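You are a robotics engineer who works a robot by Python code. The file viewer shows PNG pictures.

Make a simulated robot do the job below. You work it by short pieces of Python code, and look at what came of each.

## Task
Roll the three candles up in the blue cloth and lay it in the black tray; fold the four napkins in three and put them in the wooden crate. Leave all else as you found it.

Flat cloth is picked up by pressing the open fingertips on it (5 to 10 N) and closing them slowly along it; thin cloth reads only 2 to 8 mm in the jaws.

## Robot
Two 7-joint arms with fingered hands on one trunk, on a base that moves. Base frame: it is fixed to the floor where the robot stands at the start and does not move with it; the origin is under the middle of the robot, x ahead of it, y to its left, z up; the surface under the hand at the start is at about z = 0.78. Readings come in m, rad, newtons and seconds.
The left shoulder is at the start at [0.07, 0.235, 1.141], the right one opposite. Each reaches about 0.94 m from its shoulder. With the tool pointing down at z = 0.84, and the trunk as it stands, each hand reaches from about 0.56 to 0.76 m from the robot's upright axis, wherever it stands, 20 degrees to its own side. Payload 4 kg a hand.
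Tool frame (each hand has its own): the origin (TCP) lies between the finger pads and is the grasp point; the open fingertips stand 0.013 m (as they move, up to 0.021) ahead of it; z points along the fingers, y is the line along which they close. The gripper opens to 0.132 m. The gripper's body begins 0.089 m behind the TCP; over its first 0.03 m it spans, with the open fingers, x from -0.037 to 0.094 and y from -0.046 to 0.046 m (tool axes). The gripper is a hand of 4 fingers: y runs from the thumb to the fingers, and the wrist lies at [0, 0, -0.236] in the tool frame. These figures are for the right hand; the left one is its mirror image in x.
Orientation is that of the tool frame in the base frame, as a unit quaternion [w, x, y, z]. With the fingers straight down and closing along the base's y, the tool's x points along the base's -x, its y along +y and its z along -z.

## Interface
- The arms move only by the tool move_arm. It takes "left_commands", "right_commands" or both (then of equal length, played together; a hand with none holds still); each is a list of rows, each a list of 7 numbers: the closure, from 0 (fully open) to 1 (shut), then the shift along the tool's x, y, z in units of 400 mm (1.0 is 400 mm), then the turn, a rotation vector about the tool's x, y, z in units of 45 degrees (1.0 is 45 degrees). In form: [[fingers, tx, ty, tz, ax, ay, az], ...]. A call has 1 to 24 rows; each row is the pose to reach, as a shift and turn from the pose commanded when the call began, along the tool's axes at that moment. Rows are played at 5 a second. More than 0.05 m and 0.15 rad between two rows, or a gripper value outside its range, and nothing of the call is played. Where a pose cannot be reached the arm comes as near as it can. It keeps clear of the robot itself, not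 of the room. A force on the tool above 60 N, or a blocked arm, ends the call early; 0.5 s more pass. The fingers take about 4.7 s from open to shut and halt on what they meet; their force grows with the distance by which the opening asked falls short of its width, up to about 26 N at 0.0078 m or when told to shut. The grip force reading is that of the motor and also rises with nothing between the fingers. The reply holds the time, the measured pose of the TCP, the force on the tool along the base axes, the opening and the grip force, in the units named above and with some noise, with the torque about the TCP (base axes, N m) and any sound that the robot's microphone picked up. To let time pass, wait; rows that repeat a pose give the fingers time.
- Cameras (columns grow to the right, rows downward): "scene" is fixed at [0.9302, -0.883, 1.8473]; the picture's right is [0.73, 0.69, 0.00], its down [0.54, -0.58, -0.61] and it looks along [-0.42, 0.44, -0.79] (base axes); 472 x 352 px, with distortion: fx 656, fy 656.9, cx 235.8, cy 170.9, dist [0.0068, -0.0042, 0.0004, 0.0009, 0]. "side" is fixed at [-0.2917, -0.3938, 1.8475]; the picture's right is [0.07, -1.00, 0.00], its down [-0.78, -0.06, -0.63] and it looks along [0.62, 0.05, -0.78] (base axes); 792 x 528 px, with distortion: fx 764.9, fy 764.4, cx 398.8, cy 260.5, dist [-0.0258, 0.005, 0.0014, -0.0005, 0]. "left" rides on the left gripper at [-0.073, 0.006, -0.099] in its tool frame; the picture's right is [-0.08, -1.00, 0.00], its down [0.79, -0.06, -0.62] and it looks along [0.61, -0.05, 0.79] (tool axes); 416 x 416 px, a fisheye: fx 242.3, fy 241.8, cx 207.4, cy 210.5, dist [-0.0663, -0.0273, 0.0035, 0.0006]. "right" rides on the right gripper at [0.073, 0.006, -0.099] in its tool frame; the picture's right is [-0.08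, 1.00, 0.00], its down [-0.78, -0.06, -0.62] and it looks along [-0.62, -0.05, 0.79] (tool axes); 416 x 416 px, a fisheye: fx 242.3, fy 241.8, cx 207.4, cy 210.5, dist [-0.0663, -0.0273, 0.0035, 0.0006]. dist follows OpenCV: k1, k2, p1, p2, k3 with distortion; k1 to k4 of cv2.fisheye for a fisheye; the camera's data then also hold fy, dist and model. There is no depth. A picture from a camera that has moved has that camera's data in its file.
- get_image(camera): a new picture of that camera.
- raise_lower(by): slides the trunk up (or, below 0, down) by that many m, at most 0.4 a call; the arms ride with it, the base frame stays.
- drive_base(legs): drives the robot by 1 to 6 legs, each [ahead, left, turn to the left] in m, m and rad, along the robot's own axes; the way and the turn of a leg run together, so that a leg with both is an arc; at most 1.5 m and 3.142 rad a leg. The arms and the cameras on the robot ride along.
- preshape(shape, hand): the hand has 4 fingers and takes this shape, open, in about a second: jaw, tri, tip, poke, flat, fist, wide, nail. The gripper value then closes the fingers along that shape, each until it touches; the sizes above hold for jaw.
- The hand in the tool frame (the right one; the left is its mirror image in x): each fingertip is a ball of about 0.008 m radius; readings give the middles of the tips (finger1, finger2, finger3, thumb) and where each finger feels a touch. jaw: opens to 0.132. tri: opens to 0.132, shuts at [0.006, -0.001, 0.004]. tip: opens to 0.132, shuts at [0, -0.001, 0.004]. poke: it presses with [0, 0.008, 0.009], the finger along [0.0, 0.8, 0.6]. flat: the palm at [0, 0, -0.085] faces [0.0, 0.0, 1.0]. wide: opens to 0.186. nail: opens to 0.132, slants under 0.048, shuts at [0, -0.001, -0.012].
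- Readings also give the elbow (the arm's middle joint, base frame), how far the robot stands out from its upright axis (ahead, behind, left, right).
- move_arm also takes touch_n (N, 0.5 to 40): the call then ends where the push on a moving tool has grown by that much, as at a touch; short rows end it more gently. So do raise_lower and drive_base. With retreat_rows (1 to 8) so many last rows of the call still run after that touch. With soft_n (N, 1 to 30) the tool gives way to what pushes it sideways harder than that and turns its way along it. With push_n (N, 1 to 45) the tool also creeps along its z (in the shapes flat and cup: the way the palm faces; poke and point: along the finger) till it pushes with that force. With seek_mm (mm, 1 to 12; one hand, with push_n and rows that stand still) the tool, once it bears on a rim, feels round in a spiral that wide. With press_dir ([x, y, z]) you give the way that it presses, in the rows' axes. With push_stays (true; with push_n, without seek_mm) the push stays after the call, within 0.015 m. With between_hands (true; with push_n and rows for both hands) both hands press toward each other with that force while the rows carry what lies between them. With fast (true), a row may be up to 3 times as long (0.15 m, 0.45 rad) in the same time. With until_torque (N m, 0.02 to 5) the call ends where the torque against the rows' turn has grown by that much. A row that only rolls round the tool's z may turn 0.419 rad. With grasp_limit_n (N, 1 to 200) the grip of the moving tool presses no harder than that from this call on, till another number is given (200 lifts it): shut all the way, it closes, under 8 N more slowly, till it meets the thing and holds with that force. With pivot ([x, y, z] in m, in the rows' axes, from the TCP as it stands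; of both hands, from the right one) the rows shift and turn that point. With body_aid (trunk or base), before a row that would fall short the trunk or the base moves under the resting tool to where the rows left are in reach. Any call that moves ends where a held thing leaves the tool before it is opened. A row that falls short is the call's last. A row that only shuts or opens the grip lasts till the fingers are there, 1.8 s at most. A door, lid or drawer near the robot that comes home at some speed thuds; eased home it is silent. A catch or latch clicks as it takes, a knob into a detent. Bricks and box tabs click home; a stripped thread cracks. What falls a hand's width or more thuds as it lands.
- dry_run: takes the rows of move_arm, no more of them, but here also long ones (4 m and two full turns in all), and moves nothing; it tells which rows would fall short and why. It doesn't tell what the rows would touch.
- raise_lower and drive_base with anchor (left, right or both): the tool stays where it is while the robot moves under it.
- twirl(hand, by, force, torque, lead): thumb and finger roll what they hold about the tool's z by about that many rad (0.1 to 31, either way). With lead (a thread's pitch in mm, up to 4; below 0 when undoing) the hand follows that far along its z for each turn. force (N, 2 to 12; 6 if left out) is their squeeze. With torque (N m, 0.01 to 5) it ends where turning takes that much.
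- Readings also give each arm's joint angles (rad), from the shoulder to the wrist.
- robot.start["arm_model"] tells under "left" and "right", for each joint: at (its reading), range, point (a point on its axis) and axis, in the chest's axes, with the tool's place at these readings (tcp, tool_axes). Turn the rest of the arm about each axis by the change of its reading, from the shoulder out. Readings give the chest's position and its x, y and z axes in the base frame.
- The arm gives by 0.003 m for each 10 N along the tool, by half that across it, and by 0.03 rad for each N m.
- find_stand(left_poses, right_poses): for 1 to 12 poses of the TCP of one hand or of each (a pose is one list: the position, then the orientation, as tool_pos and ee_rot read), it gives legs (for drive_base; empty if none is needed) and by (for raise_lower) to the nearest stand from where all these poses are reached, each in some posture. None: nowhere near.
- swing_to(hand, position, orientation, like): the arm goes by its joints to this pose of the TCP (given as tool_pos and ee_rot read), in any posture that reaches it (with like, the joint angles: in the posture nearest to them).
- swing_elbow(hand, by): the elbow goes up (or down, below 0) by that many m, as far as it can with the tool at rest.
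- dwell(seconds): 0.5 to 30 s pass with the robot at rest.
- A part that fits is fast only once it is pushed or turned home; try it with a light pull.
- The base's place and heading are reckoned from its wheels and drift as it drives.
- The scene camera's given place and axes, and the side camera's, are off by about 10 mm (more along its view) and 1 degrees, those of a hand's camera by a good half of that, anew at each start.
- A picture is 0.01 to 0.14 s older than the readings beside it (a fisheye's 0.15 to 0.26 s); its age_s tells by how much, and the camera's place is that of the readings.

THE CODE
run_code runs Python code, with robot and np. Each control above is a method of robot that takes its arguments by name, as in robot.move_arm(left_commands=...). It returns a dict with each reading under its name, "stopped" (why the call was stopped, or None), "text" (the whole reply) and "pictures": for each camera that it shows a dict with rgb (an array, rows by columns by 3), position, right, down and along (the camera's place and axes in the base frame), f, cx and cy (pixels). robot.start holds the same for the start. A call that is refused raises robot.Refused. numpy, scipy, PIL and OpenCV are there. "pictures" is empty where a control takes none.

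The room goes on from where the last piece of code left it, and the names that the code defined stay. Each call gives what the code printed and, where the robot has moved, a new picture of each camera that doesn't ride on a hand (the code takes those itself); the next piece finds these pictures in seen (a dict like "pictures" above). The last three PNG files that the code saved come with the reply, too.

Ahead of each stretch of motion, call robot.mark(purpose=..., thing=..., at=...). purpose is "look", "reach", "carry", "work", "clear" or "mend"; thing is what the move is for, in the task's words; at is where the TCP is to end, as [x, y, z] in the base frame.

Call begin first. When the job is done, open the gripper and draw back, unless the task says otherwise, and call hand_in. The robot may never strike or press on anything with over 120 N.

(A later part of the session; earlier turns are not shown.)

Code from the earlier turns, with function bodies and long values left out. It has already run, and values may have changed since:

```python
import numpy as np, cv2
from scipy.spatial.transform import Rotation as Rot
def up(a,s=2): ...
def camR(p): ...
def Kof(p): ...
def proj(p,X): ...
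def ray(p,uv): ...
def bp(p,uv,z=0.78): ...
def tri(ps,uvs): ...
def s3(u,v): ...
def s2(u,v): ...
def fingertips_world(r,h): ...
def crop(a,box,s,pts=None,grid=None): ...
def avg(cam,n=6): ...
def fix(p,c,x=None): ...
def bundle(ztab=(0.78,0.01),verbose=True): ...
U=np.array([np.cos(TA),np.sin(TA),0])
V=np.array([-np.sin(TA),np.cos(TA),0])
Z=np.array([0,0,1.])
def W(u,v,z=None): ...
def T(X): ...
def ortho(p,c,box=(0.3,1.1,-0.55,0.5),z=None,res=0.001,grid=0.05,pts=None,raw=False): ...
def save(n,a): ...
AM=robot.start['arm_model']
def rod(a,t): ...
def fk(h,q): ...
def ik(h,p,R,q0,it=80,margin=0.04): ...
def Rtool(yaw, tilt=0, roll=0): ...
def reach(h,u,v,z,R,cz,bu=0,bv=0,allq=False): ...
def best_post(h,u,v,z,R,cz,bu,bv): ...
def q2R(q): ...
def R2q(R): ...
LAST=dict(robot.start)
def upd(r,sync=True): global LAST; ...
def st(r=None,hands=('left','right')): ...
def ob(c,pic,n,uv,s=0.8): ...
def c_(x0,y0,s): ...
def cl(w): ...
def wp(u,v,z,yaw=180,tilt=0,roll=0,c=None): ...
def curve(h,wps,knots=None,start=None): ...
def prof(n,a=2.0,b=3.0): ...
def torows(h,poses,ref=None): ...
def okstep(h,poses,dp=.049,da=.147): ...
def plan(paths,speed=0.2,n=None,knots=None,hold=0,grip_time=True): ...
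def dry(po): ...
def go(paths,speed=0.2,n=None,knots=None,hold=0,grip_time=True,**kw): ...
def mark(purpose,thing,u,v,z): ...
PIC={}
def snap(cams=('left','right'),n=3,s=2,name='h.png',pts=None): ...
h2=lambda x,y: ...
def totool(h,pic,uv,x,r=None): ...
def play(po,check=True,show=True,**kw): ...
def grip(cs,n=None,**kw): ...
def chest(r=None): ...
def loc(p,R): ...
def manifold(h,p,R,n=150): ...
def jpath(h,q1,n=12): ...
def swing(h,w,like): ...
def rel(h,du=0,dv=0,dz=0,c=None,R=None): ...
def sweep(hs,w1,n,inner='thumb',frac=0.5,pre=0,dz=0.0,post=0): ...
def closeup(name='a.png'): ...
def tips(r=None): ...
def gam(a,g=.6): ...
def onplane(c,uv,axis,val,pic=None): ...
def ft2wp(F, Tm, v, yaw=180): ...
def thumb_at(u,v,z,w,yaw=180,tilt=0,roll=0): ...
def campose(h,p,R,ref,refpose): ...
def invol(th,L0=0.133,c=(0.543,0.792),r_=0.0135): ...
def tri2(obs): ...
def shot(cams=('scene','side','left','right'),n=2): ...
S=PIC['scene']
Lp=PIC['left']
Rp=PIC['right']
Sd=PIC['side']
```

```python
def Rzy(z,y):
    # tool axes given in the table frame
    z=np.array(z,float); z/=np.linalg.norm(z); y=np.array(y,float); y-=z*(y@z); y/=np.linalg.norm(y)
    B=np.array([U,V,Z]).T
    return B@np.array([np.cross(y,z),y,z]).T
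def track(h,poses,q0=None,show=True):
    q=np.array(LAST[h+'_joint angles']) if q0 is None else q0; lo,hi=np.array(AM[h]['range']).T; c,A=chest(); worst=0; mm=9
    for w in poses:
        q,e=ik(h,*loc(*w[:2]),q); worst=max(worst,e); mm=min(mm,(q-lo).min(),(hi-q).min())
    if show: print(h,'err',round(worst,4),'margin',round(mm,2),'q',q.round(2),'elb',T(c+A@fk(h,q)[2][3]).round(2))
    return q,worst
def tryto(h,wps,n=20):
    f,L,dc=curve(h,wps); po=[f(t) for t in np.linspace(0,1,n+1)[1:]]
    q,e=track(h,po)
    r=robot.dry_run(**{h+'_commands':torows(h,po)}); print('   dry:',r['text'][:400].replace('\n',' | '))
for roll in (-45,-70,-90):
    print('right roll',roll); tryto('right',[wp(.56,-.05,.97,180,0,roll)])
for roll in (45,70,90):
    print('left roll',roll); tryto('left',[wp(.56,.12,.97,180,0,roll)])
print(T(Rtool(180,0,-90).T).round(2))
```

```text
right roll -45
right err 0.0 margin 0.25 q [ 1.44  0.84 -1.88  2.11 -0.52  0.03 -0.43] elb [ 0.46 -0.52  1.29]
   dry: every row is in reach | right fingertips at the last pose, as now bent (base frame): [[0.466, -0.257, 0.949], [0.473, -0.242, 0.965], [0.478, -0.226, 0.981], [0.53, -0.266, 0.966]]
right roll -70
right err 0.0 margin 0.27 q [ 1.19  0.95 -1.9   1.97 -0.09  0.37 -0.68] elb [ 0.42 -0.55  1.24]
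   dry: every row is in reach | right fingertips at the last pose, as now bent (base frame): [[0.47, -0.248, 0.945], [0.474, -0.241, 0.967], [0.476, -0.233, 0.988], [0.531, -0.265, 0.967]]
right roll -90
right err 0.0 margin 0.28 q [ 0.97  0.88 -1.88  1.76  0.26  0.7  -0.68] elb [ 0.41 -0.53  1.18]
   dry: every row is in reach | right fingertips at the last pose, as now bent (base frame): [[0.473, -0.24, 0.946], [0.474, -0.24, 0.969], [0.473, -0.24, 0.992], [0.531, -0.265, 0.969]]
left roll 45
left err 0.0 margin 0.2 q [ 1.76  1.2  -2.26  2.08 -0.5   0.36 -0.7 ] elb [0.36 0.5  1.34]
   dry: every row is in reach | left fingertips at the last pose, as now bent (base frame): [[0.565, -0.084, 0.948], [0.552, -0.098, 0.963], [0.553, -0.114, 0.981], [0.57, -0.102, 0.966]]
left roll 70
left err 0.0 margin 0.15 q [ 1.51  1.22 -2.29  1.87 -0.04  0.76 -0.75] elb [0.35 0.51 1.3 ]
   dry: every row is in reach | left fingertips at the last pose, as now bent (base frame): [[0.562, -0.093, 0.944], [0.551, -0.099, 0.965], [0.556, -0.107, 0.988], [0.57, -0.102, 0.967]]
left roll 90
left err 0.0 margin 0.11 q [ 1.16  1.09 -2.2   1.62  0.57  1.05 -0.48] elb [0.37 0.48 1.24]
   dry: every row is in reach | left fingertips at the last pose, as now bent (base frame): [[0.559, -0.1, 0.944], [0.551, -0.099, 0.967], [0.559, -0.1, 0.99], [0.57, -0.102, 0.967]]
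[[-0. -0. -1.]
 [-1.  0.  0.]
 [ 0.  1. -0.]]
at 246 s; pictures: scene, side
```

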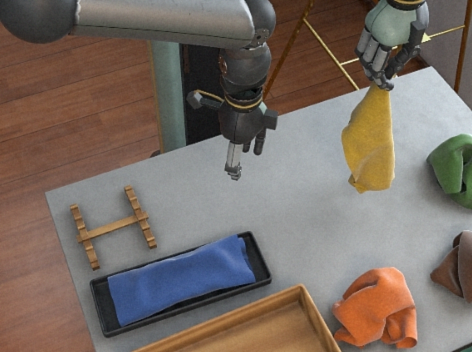

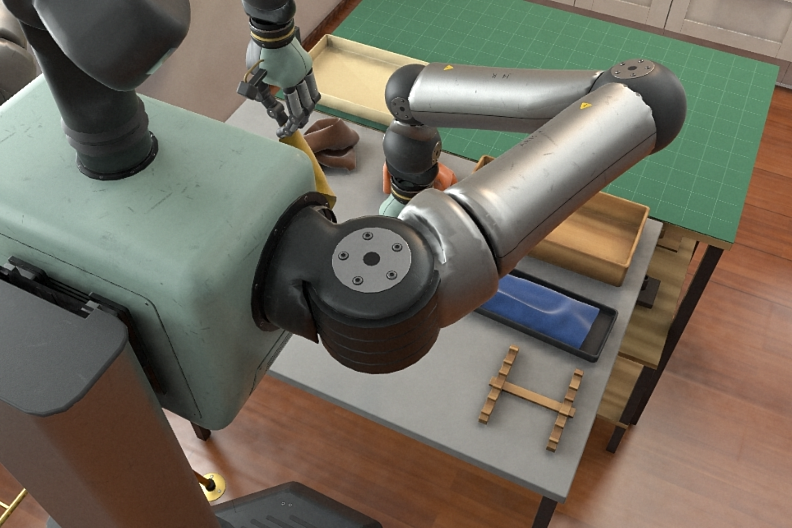

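```python
def hz(h,u,v,z,az,pitch=0,spin=0,c=None):
    # hand pointing along azimuth az (deg, table frame), pitch>0 = pointing down; camera underneath; spin about tool z
    yaw=az+90 if h=='right' else az-90
    R=Rtool(yaw,0,(-1 if h=='right' else 1)*(90-pitch))@Rot.from_euler('z',spin,degrees=True).as_matrix()
    return (W(u,v,z),R,c)
print(T(hz('right',0,0,0,55)[1].T).round(2),T(hz('left',0,0,0,270)[1].T).round(2))
mark('reach','yellow napkin',0.53,-0.06,1.0)
r=go({'left':[wp(0.64,0.08,1.14,330)],'right':[hz('right',0.53,-0.06,1.0,55,10)]},speed=.2,hold=2)
shot(n=1)
shot(n=2)
snap(n=2)
```

```text
[[-0.   -0.   -1.  ]
 [-0.82  0.57  0.  ]
 [ 0.57  0.82 -0.  ]] [[-0. -0.  1.]
 [-1.  0.  0.]
 [-0. -1. -0.]]
rows 16
t 249.6 stopped None {}
  left T [0.6389, 0.0805, 1.1381] y [0.87, -0.5, 0.01] z [0.0, -0.0, -1.0] F [-0.2, -0.1, -0.6] w 0.0 gf 6.9 elb [0.48, 0.32, 1.51] q [2.2, 0.49, -2.01, 1.9, -1.26, 0.47, 2.41]
  right T [0.5291, -0.0614, 0.9989] y [-0.82, 0.57, -0.0] z [0.56, 0.81, -0.17] F [0.1, 0.6, 1.7] w 0.045 gf 0.1 elb [0.35, -0.57, 1.18] q [0.8, 1.03, -1.99, 2.31, 0.65, -0.14, -0.97]
at 250 s; pictures: scene, side, h.png
```

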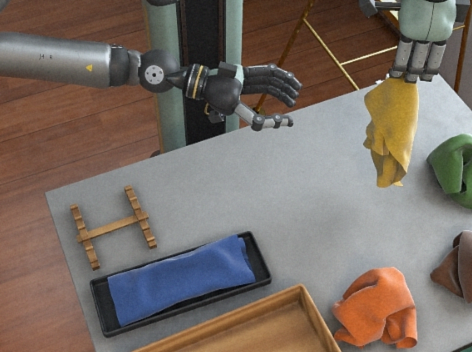

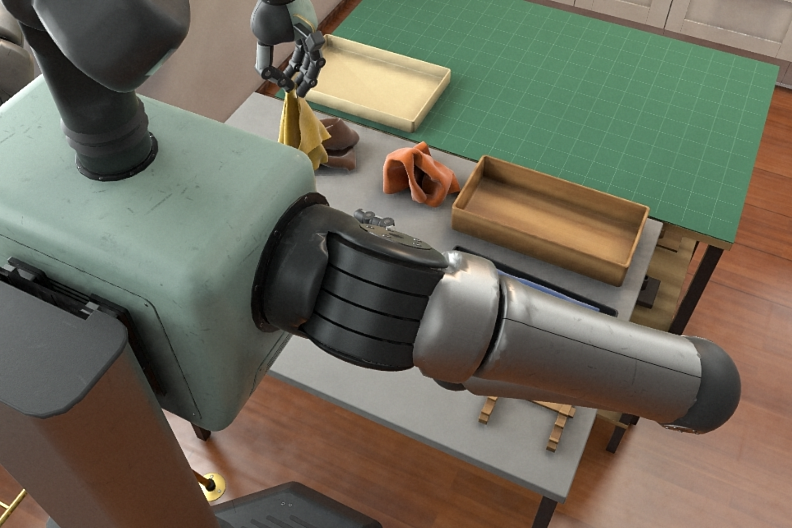

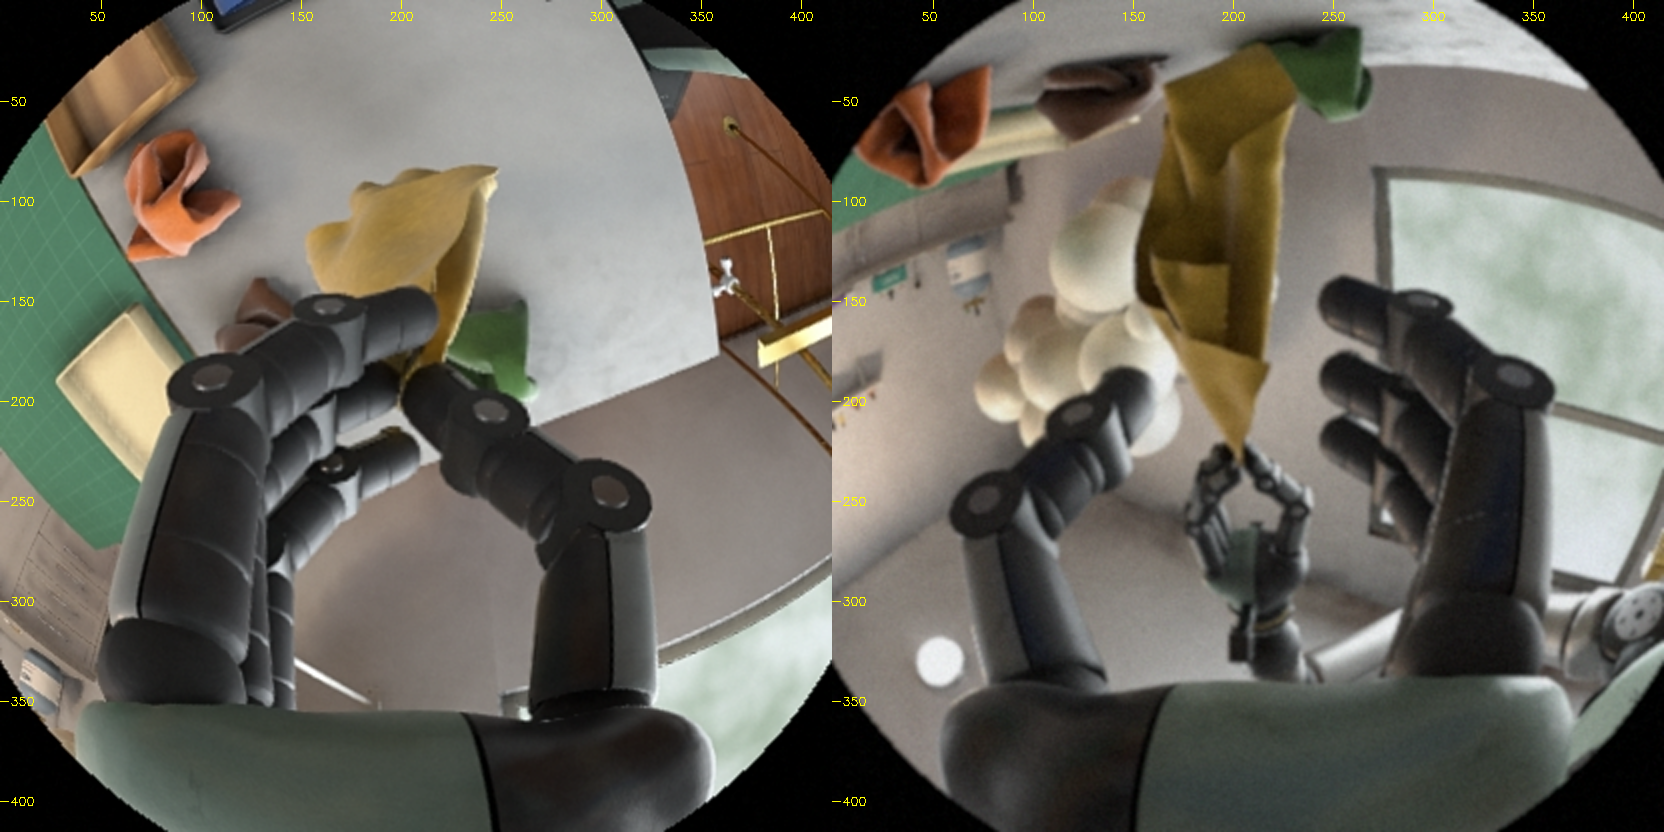

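```python
def crop180(a,box,s,grid=20,g=.7,pts=None):
    x0,y0,x1,y1=box
    b=gam(up(a[y0:y1,x0:x1],s),g)[::-1,::-1].copy(); H,Wd=b.shape[:2]
    for u in range((x0//grid+1)*grid,x1,grid):
        X=Wd-1-int((u-x0+.5)*s); cv2.line(b,(X,0),(X,8),(255,0,0),1); cv2.putText(b,str(u),(X-12,20),0,.4,(255,0,0),1)
    for v in range((y0//grid+1)*grid,y1,grid):
        Y=H-1-int((v-y0+.5)*s); cv2.line(b,(0,Y),(8,Y),(255,0,0),1); cv2.putText(b,str(v),(10,Y+4),0,.4,(255,0,0),1)
    if pts is not None:
        for u,v in pts: cv2.circle(b,(Wd-1-int((u-x0+.5)*s),H-1-int((v-y0+.5)*s)),3,(255,0,0),-1)
    return b
shot(n=6)
save('a.png',np.hstack([crop180(PIC['right']['rgb'],(135,10,250,240),5,g=.55),gam(crop(PIC['scene']['rgb'],(345,60,440,204),8,grid=20),.8)[:1150]]))
save('b.png',np.hstack([gam(crop(PIC['side']['rgb'],(260,80,360,180),8,grid=20),.8),gam(crop(PIC['left']['rgb'],(140,70,273,203),6,grid=20),.8).repeat(1,0)[:798].tolist() and np.pad(gam(crop(PIC['left']['rgb'],(140,70,273,203),6,grid=20),.8),((0,2),(0,0),(0,0)))]))
```

```text
at 250 s; pictures: a.png, b.png
```

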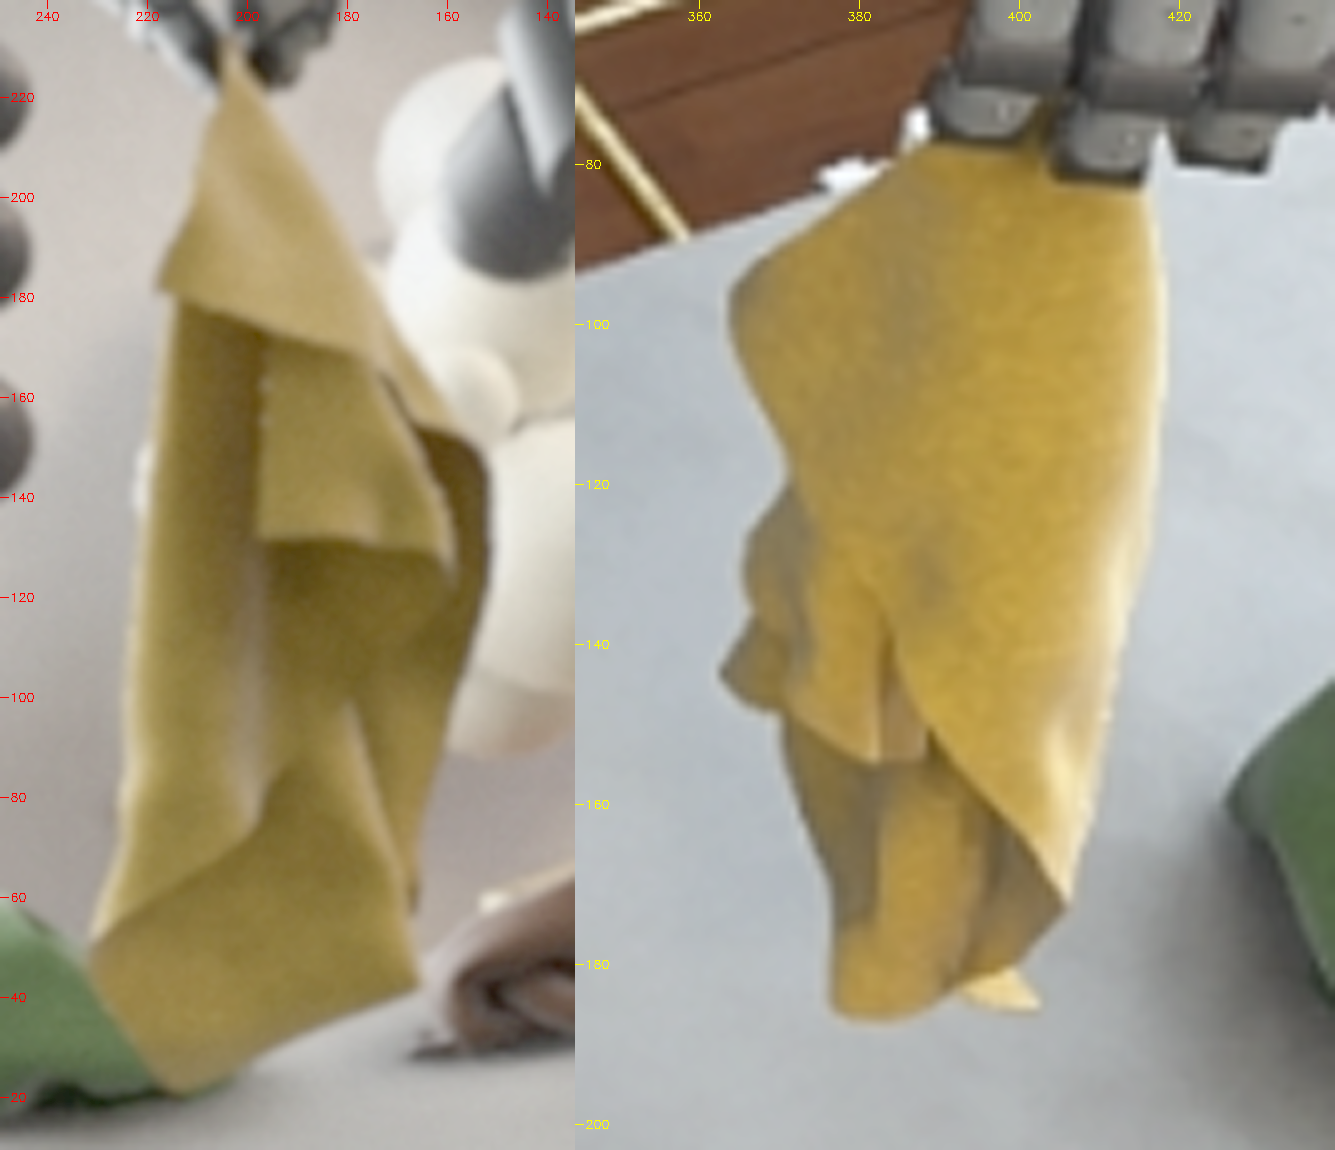

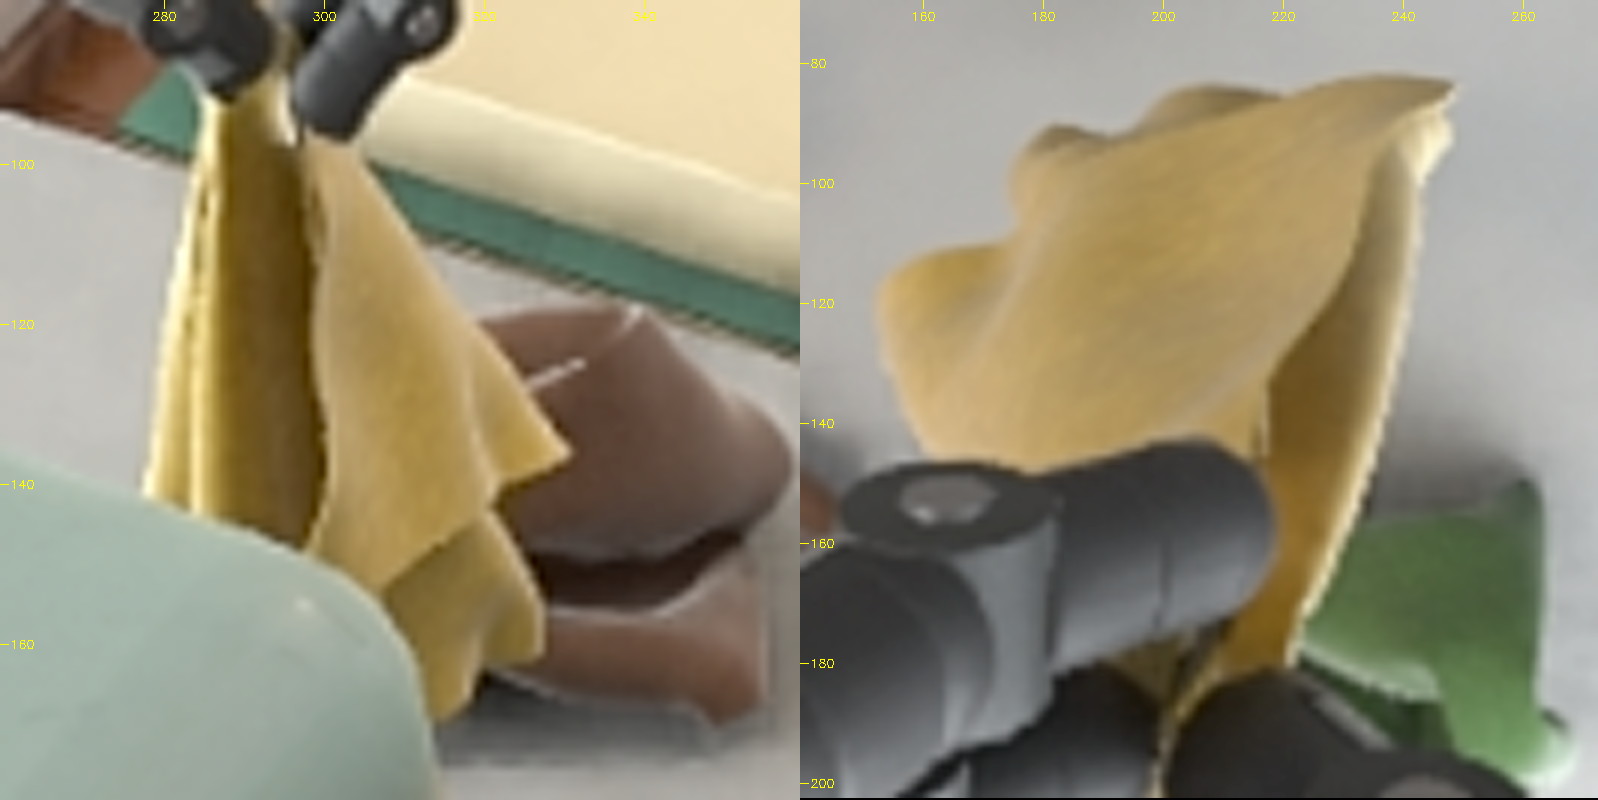

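```python
S=PIC['scene']; Lp=PIC['left']; Rp=PIC['right']; Sd=PIC['side']
def epi(src,uv,dst,zs):
    # points along the ray of src pixel at heights zs and their pixels in dst cams
    for z in zs:
        X=onplane(src,np.array([uv],float),'z',z)[0]
        print('  ',X.round(3).tolist(),{d:proj(fix(PIC[d],d),np.array([W(*X)]))[0].round(0).tolist() for d in dst})
print('A',tri2([(Rp,'right',(218,181)),(Lp,'left',(249,83))]))
print('A2',tri2([(Rp,'right',(175,167)),(Sd,'side',(321,143))]))
print('A3',tri2([(Rp,'right',(152,147)),(Sd,'side',(331,136))]))
print('B'); epi('right',(197,132),['scene','side','left'],[.97,.98,.99,1.0,1.01])
print('B2'); epi('right',(158,124),['scene','side','left'],[.96,.97,.98,.99,1.0])
print('C'); epi('right',(165,42),['scene','side','left'],[.87,.88,.89,.90])
print('spike',tri2([(S,'scene',(402.5,185.5)),(Rp,'right',(165,42))]),tri2([(S,'scene',(406,173)),(Rp,'right',(167,57))]))
```

```text
A (array([0.5894, 0.0482, 1.0387]), [0.0028, 0.0028])
A2 (array([0.6469, 0.0432, 1.0269]), [0.0018, 0.0018])
A3 (array([0.6897, 0.0499, 1.0053]), [0.0026, 0.0026])
B
   [0.555, -0.028, 0.97] {'scene': [310.0, 125.0], 'side': [334.0, 219.0], 'left': [236.0, 13.0]}
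   [0.594, 0.022, 0.98] {'scene': [346.0, 129.0], 'side': [319.0, 189.0], 'left': [224.0, 57.0]}
   [0.633, 0.071, 0.99] {'scene': [384.0, 133.0], 'side': [305.0, 159.0], 'left': [210.0, 111.0]}
   [0.673, 0.121, 1.0] {'scene': [422.0, 137.0], 'side': [291.0, 131.0], 'left': [197.0, 165.0]}
   [0.712, 0.17, 1.01] {'scene': [462.0, 141.0], 'side': [278.0, 105.0], 'left': [186.0, 213.0]}
B2
   [0.566, -0.052, 0.96] {'scene': [300.0, 137.0], 'side': [352.0, 224.0], 'left': [218.0, 3.0]}
   [0.638, 0.014, 0.97] {'scene': [354.0, 152.0], 'side': [337.0, 177.0], 'left': [184.0, 67.0]}
   [0.709, 0.08, 0.98] {'scene': [411.0, 168.0], 'side': [324.0, 135.0], 'left': [155.0, 143.0]}
   [0.781, 0.146, 0.99] {'scene': [471.0, 184.0], 'side': [311.0, 95.0], 'left': [135.0, 208.0]}
   [0.853, 0.212, 1.0] {'scene': [535.0, 201.0], 'side': [300.0, 59.0], 'left': [124.0, 256.0]}
C
   [0.651, 0.049, 0.87] {'scene': [365.0, 185.0], 'side': [327.0, 207.0], 'left': [193.0, 86.0]}
   [0.624, 0.022, 0.88] {'scene': [346.0, 176.0], 'side': [333.0, 218.0], 'left': [201.0, 65.0]}
   [0.598, -0.005, 0.89] {'scene': [327.0, 167.0], 'side': [339.0, 230.0], 'left': [209.0, 43.0]}
   [0.572, -0.032, 0.9] {'scene': [308.0, 158.0], 'side': [345.0, 242.0], 'left': [218.0, 22.0]}
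spike (array([0.6851, 0.1012, 0.8636]), [0.0148, 0.0148]) (array([0.6817, 0.1027, 0.8918]), [0.0178, 0.0178])
at 250 s; pictures: none, as the robot has not moved
```

```python
def rotz(P,C,deg):
    a=np.radians(deg); d=np.array(P,float)-C; return np.array([C[0]+d[0]*np.cos(a)-d[1]*np.sin(a),C[1]+d[0]*np.sin(a)+d[1]*np.cos(a),P[2]])
G=np.array([0.639,0.0805,1.138]); pin=rotz([0.610,0.051,1.049],G,20); print(pin)
az=38; d=np.array([np.cos(np.radians(az)),np.sin(np.radians(az)),0])
pre=pin-0.05*d
mark('reach','yellow napkin',*pin)
r=go({'left':[wp(0.64,0.08,1.14,350)],'right':[hz('right',*pre,az,0,c=cl(.04))]},speed=.12,hold=2)
shot(n=1); shot(n=3)
pts=proj(fix(PIC['right'],'right'),np.array([W(*pin),W(*rotz([0.589,0.048,1.039],G,20))]))
save('a.png',np.hstack([crop180(PIC['right']['rgb'],(110,60,300,290),4,g=.55,pts=pts),gam(crop(PIC['left']['rgb'],(120,40,300,270),4,grid=20),.8)]))
save('b.png',np.hstack([gam(crop(PIC['scene']['rgb'],(330,50,450,170),7,grid=20),.8),gam(crop(PIC['side']['rgb'],(260,70,380,190),7,grid=20),.8)]))
```

```text
[0.62183851 0.04286048 1.049     ]
rows 9
t 251.6 stopped None {}
  left T [0.6391, 0.081, 1.1379] y [0.98, -0.18, 0.0] z [0.0, -0.0, -1.0] F [-0.3, -0.1, -0.7] w 0.0 gf 6.1 elb [0.48, 0.32, 1.51] q [2.21, 0.48, -2.04, 1.9, -1.24, 0.48, 2.76]
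  right T [0.5812, 0.0121, 1.0475] y [-0.61, 0.79, 0.0] z [0.79, 0.61, -0.0] F [1.0, 0.8, 2.2] w 0.0406 gf 0.0 elb [0.38, -0.46, 1.08] q [0.61, 0.61, -1.83, 2.2, 1.07, -0.36, -1.28]
at 252 s; pictures: scene, side, a.png, b.png
```

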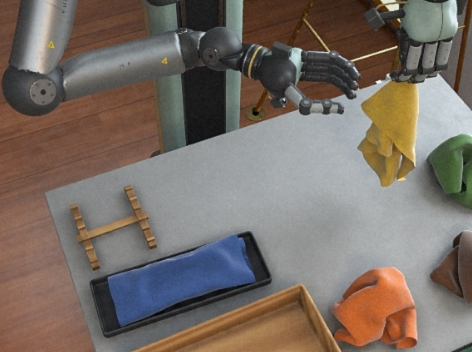

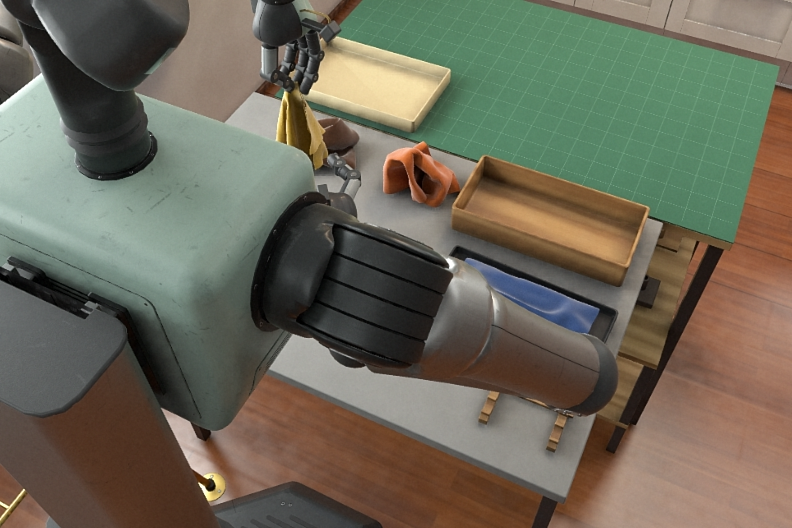

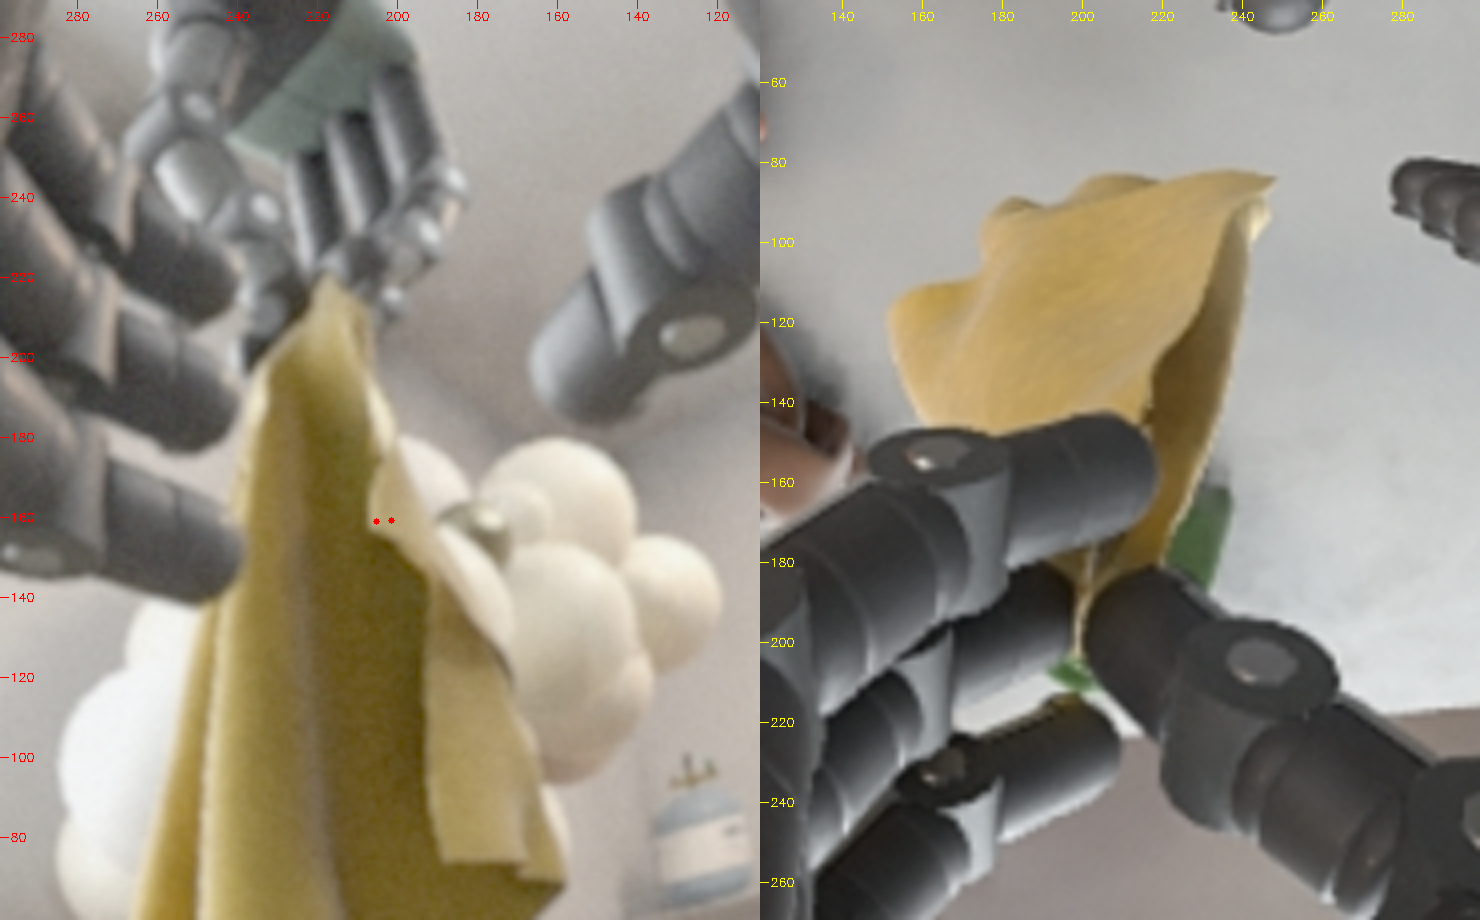

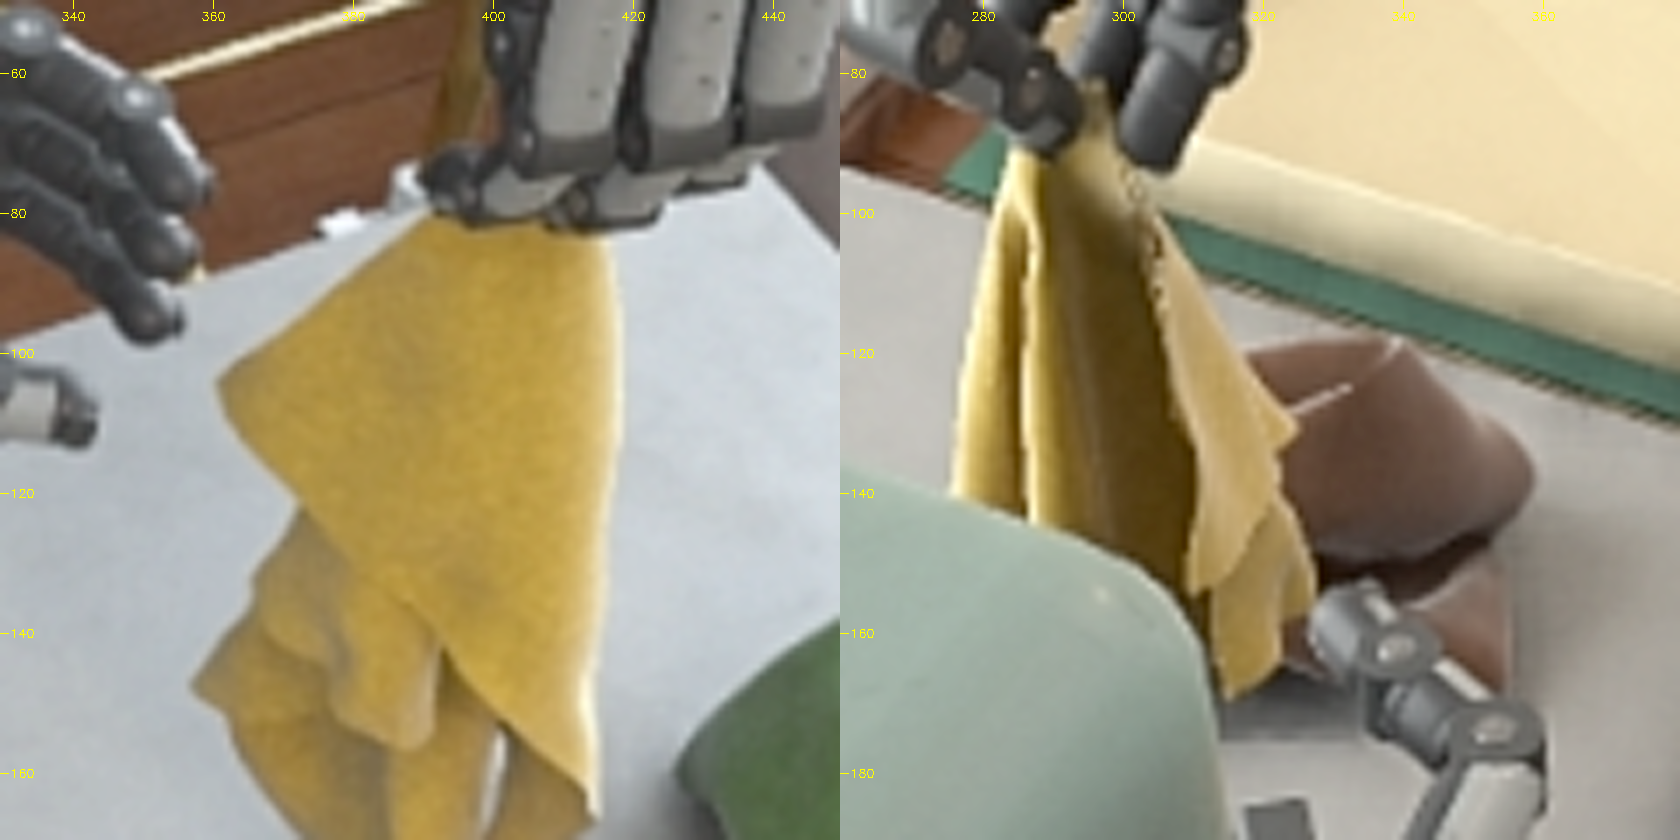

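```python
S=PIC['scene']; Lp=PIC['left']; Rp=PIC['right']; Sd=PIC['side']
print('A',tri2([(Rp,'right',(207,156)),(Lp,'left',(248,84)),(S,'scene',(360.5,104.5)),(Sd,'side',(309.5,154))]))
print('A r+s',tri2([(Rp,'right',(207,156)),(S,'scene',(360.5,104.5))]))
print('B',tri2([(Rp,'right',(189,74)),(Sd,'side',(314,169))]))
print(T(fingertips_world(LAST,'right')).round(4))
for nm,uv in [('tip3',(351,95)),('tip2',(354,86)),('tip1',(356,76)),('thumb',(340,110))]: pass
print(proj(fix(S,'scene'),fingertips_world(LAST,'right')).round(1), proj(fix(Sd,'side'),fingertips_world(LAST,'right')).round(1))
```

```text
A (array([0.6017, 0.0357, 1.0406]), [0.0036, 0.0012, 0.0029, 0.0027])
A r+s (array([0.6004, 0.0349, 1.039 ]), [0.0031, 0.0031])
B (array([0.6256, 0.0463, 0.9859]), [0.0028, 0.0028])
[[ 0.5675  0.0371  1.0241]
 [ 0.5679  0.0376  1.0476]
 [ 0.5687  0.0372  1.07  ]
 [ 0.6026 -0.009   1.0469]]
[[350.4  98.8]
 [352.9  89.2]
 [355.1  80.2]
 [338.5 111.5]] [[299.8 176.3]
 [298.1 165. ]
 [297.1 153.8]
 [336.  160.6]]
at 252 s; pictures: none, as the robot has not moved
```

```python
f,L,dc=curve('right',[hz('right',0.613,0.040,1.048,38,0,c=cl(.03))])
po={'right':[f(t) for t in prof(5)]}
p,R,c=po['right'][-1]
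po['right']+=[(p,R,cl(w)) for w in (.024,.018,.012,.006,0,0)]
r=play(po,grasp_limit_n=7)
shot(n=2)
save('a.png',np.hstack([crop180(PIC['right']['rgb'],(110,60,300,290),4,g=.55),gam(crop(PIC['left']['rgb'],(120,40,300,270),4,grid=20),.8)]))
save('b.png',np.hstack([gam(crop(PIC['scene']['rgb'],(330,50,450,170),7,grid=20),.8),gam(crop(PIC['side']['rgb'],(260,70,380,190),7,grid=20),.8)]))
```

```text
rows 11
t 257.4 stopped None {}
  right T [0.612, 0.0406, 1.0469] y [-0.61, 0.79, -0.01] z [0.79, 0.61, 0.0] F [0.8, 0.7, 2.1] w 0.0 gf 6.6 elb [0.4, -0.43, 1.07] q [0.64, 0.52, -1.78, 2.1, 1.01, -0.41, -1.22]
at 257 s; pictures: scene, side, a.png, b.png
```

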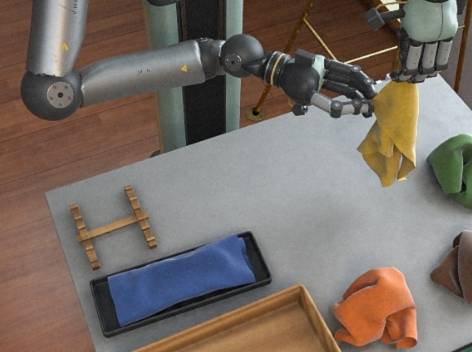

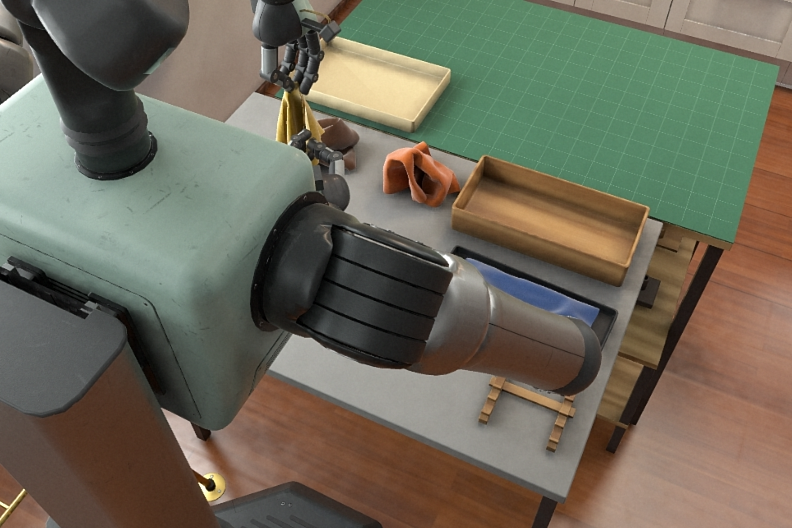

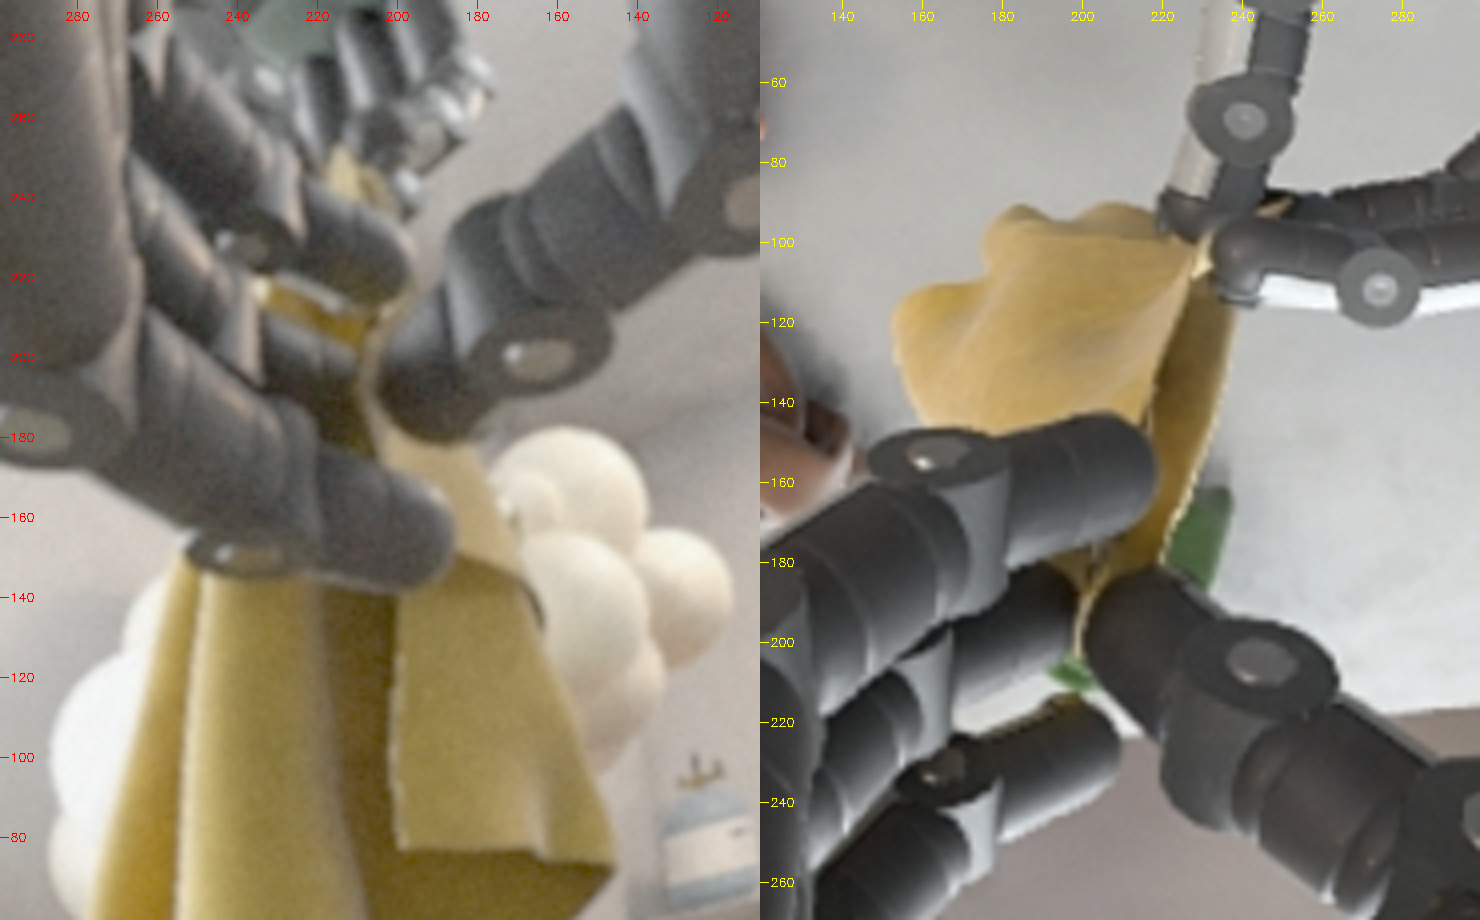

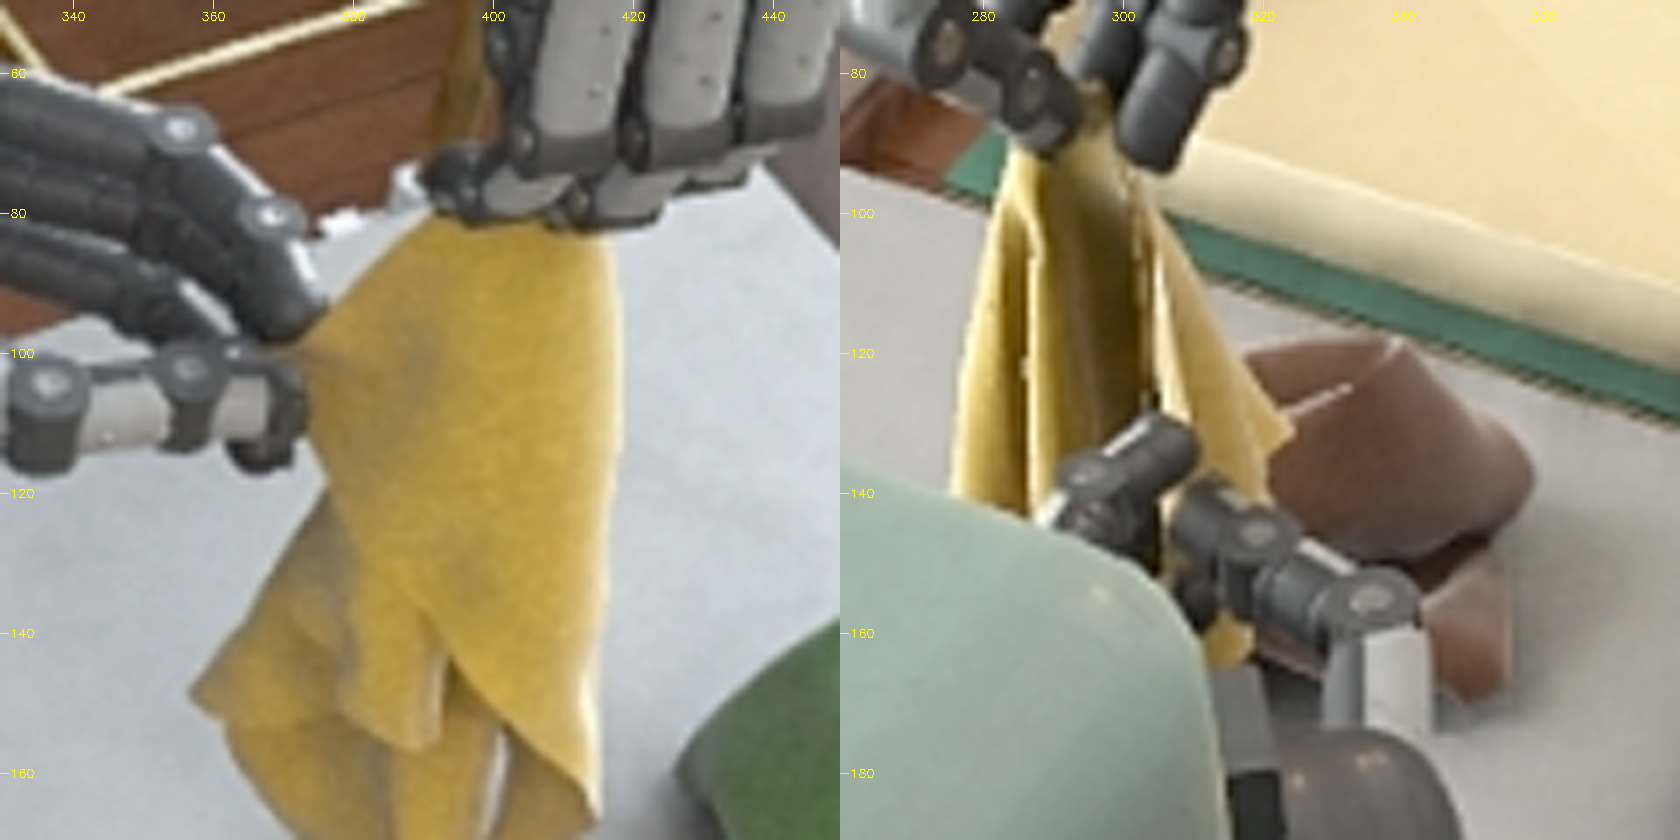

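```python
print('wall',onplane('scene',np.array([[417,54.],[428,63]]),'z',0.0).round(2))
print('wall side',onplane('side',np.array([[335,8.],[275,72],[305,40]]),'z',0.0).round(2))
def two(paths,**kw):
    po=plan(paths,**kw); print('rows',len(po[list(po)[0]]),dry(po))
    for h in po: track(h,po[h])
    return po
po=two({'right':[hz('right',0.605,0.01,1.09,55,25),hz('right',0.58,-0.02,1.21,90,55)],
        'left':[wp(0.64,0.13,1.16,330,0,10,c=cl(.04)),wp(0.60,0.20,1.08,255,0,45),hz('left',0.55,0.18,0.99,285,5)]},speed=.25)
```

```text
wall [[-0.33  1.03 -0.  ]
 [-0.27  1.05  0.  ]]
wall side [[ 2.37  1.07 -0.  ]
 [ 1.87  1.06  0.  ]
 [ 2.11  1.06  0.  ]]
DRY: left hand would fall short: row 10, 11, 12, 13, 14, 15, 16, 17, 18, 19, 20, 21, 22, 23 (row 10: joint 4 at its end (1 is at the shoulder); short by 0.003 m and 0.035 rad; another posture of the arm reaches the last pose; with body_aid the robot looks for a place from which the rows are in reach)
left fingertips at the last pose, as now bent (base frame): [[0.574, -0.04, 0.964], [0.565, -0.043, 0.987], [0.573, -0.044, 1.01], [0.583, -0.041, 0.987]]
right fingertips at the last pose, as now bent (base frame): [[0.524, -0.251, 1.192], [0.521, -0.228, 1.203], [0.537, -0.216, 1.219], [0.536, -0.236, 1.205]]
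rows 23 False
right err 0.0001 margin 0.14 q [ 1.92  0.67 -1.54  2.1  -0.99  0.38  0.1 ] elb [ 0.49 -0.47  1.43]
left err 0.0352 margin 0.04 q [-0.2   0.66  0.28  1.71 -1.43  0.58 -1.39] elb [0.19 0.41 1.06]
at 257 s; pictures: scene, side
```

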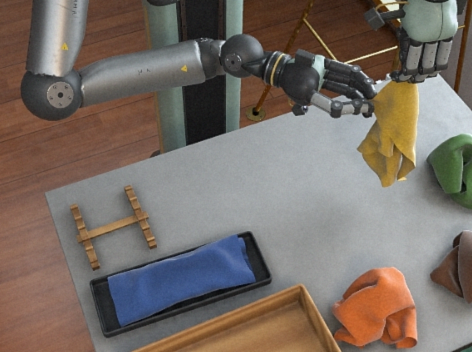

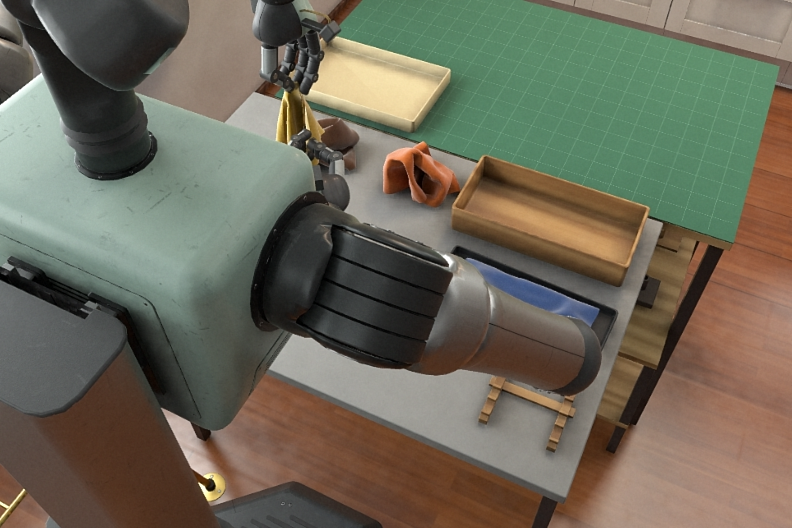

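```python
po=two({'right':[hz('right',0.605,0.01,1.09,55,25),hz('right',0.58,-0.02,1.21,90,55)],
        'left':[hz('left',0.64,0.14,1.155,285,78,-130,c=cl(.04)),hz('left',0.60,0.20,1.08,285,45,-65),hz('left',0.55,0.18,0.99,285,5)]},speed=.25)
```

```text
rows 23 True
right err 0.0001 margin 0.14 q [ 1.92  0.67 -1.54  2.1  -0.99  0.38  0.1 ] elb [ 0.49 -0.47  1.43]
left err 0.0002 margin 0.04 q [ 1.43  1.33 -2.51  1.83  0.59  0.86 -0.52] elb [0.31 0.52 1.29]
at 257 s; pictures: scene, side
```

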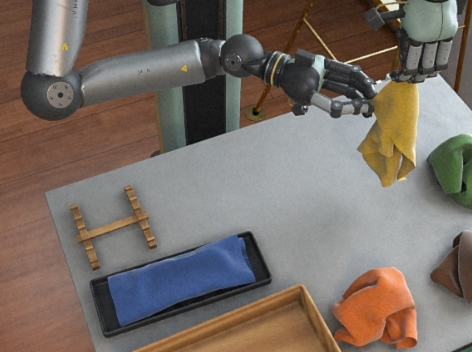

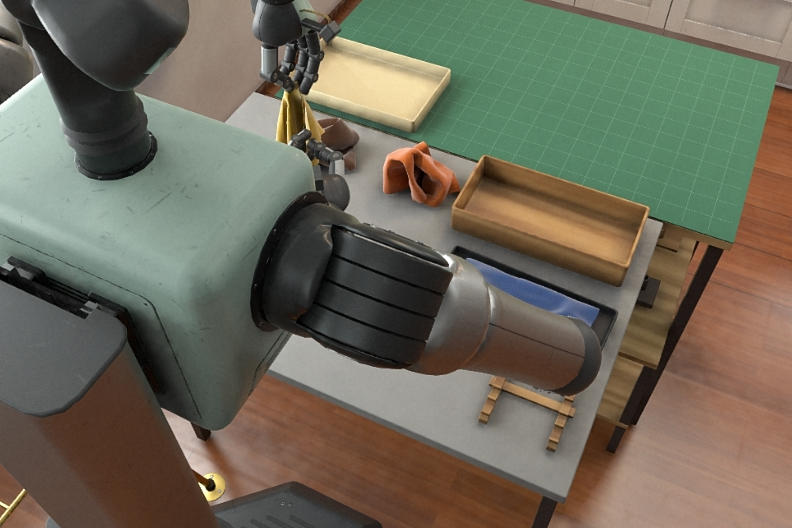

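```python
mark('work','yellow napkin',0.58,-0.02,1.21)
r=play({'left':[rel('left',c=cl(w)) for w in (.008,.016,.022)]},show=False,check=False)
r=go({'right':[hz('right',0.605,0.01,1.09,55,25),hz('right',0.58,-0.02,1.21,90,55)],
      'left':[hz('left',0.64,0.14,1.155,285,78,-130,c=cl(.04)),hz('left',0.60,0.20,1.08,285,45,-65),hz('left',0.55,0.18,0.99,285,5)]},speed=.25)
shot(n=1); shot(n=3)
save('a.png',np.hstack([crop180(PIC['left']['rgb'],(80,0,330,300),3,g=.6),gam(crop(PIC['right']['rgb'],(80,0,330,300),3,grid=20),.7)]))
save('b.png',np.hstack([gam(crop(PIC['scene']['rgb'],(270,0,430,210),5,grid=20),.8),gam(crop(PIC['side']['rgb'],(250,40,410,250),5,grid=20),.8)]))
```

```text
rows 23
t 266.1 stopped None {}
  right T [0.5788, -0.0195, 1.2083] y [-1.0, -0.0, 0.0] z [-0.0, 0.57, -0.82] F [-1.0, 0.1, -0.5] w 0.0 gf 6.8 elb [0.49, -0.47, 1.43] q [1.93, 0.66, -1.54, 2.1, -0.99, 0.38, 0.11]
  left T [0.5496, 0.1804, 0.9869] y [-0.97, -0.26, -0.0] z [0.26, -0.96, -0.08] F [0.2, 1.3, -2.9] w 0.0394 gf 0.1 elb [0.28, 0.52, 1.28] q [1.15, 1.4, -2.14, 1.84, 0.42, 0.89, -0.61]
at 266 s; pictures: scene, side, a.png, b.png
```

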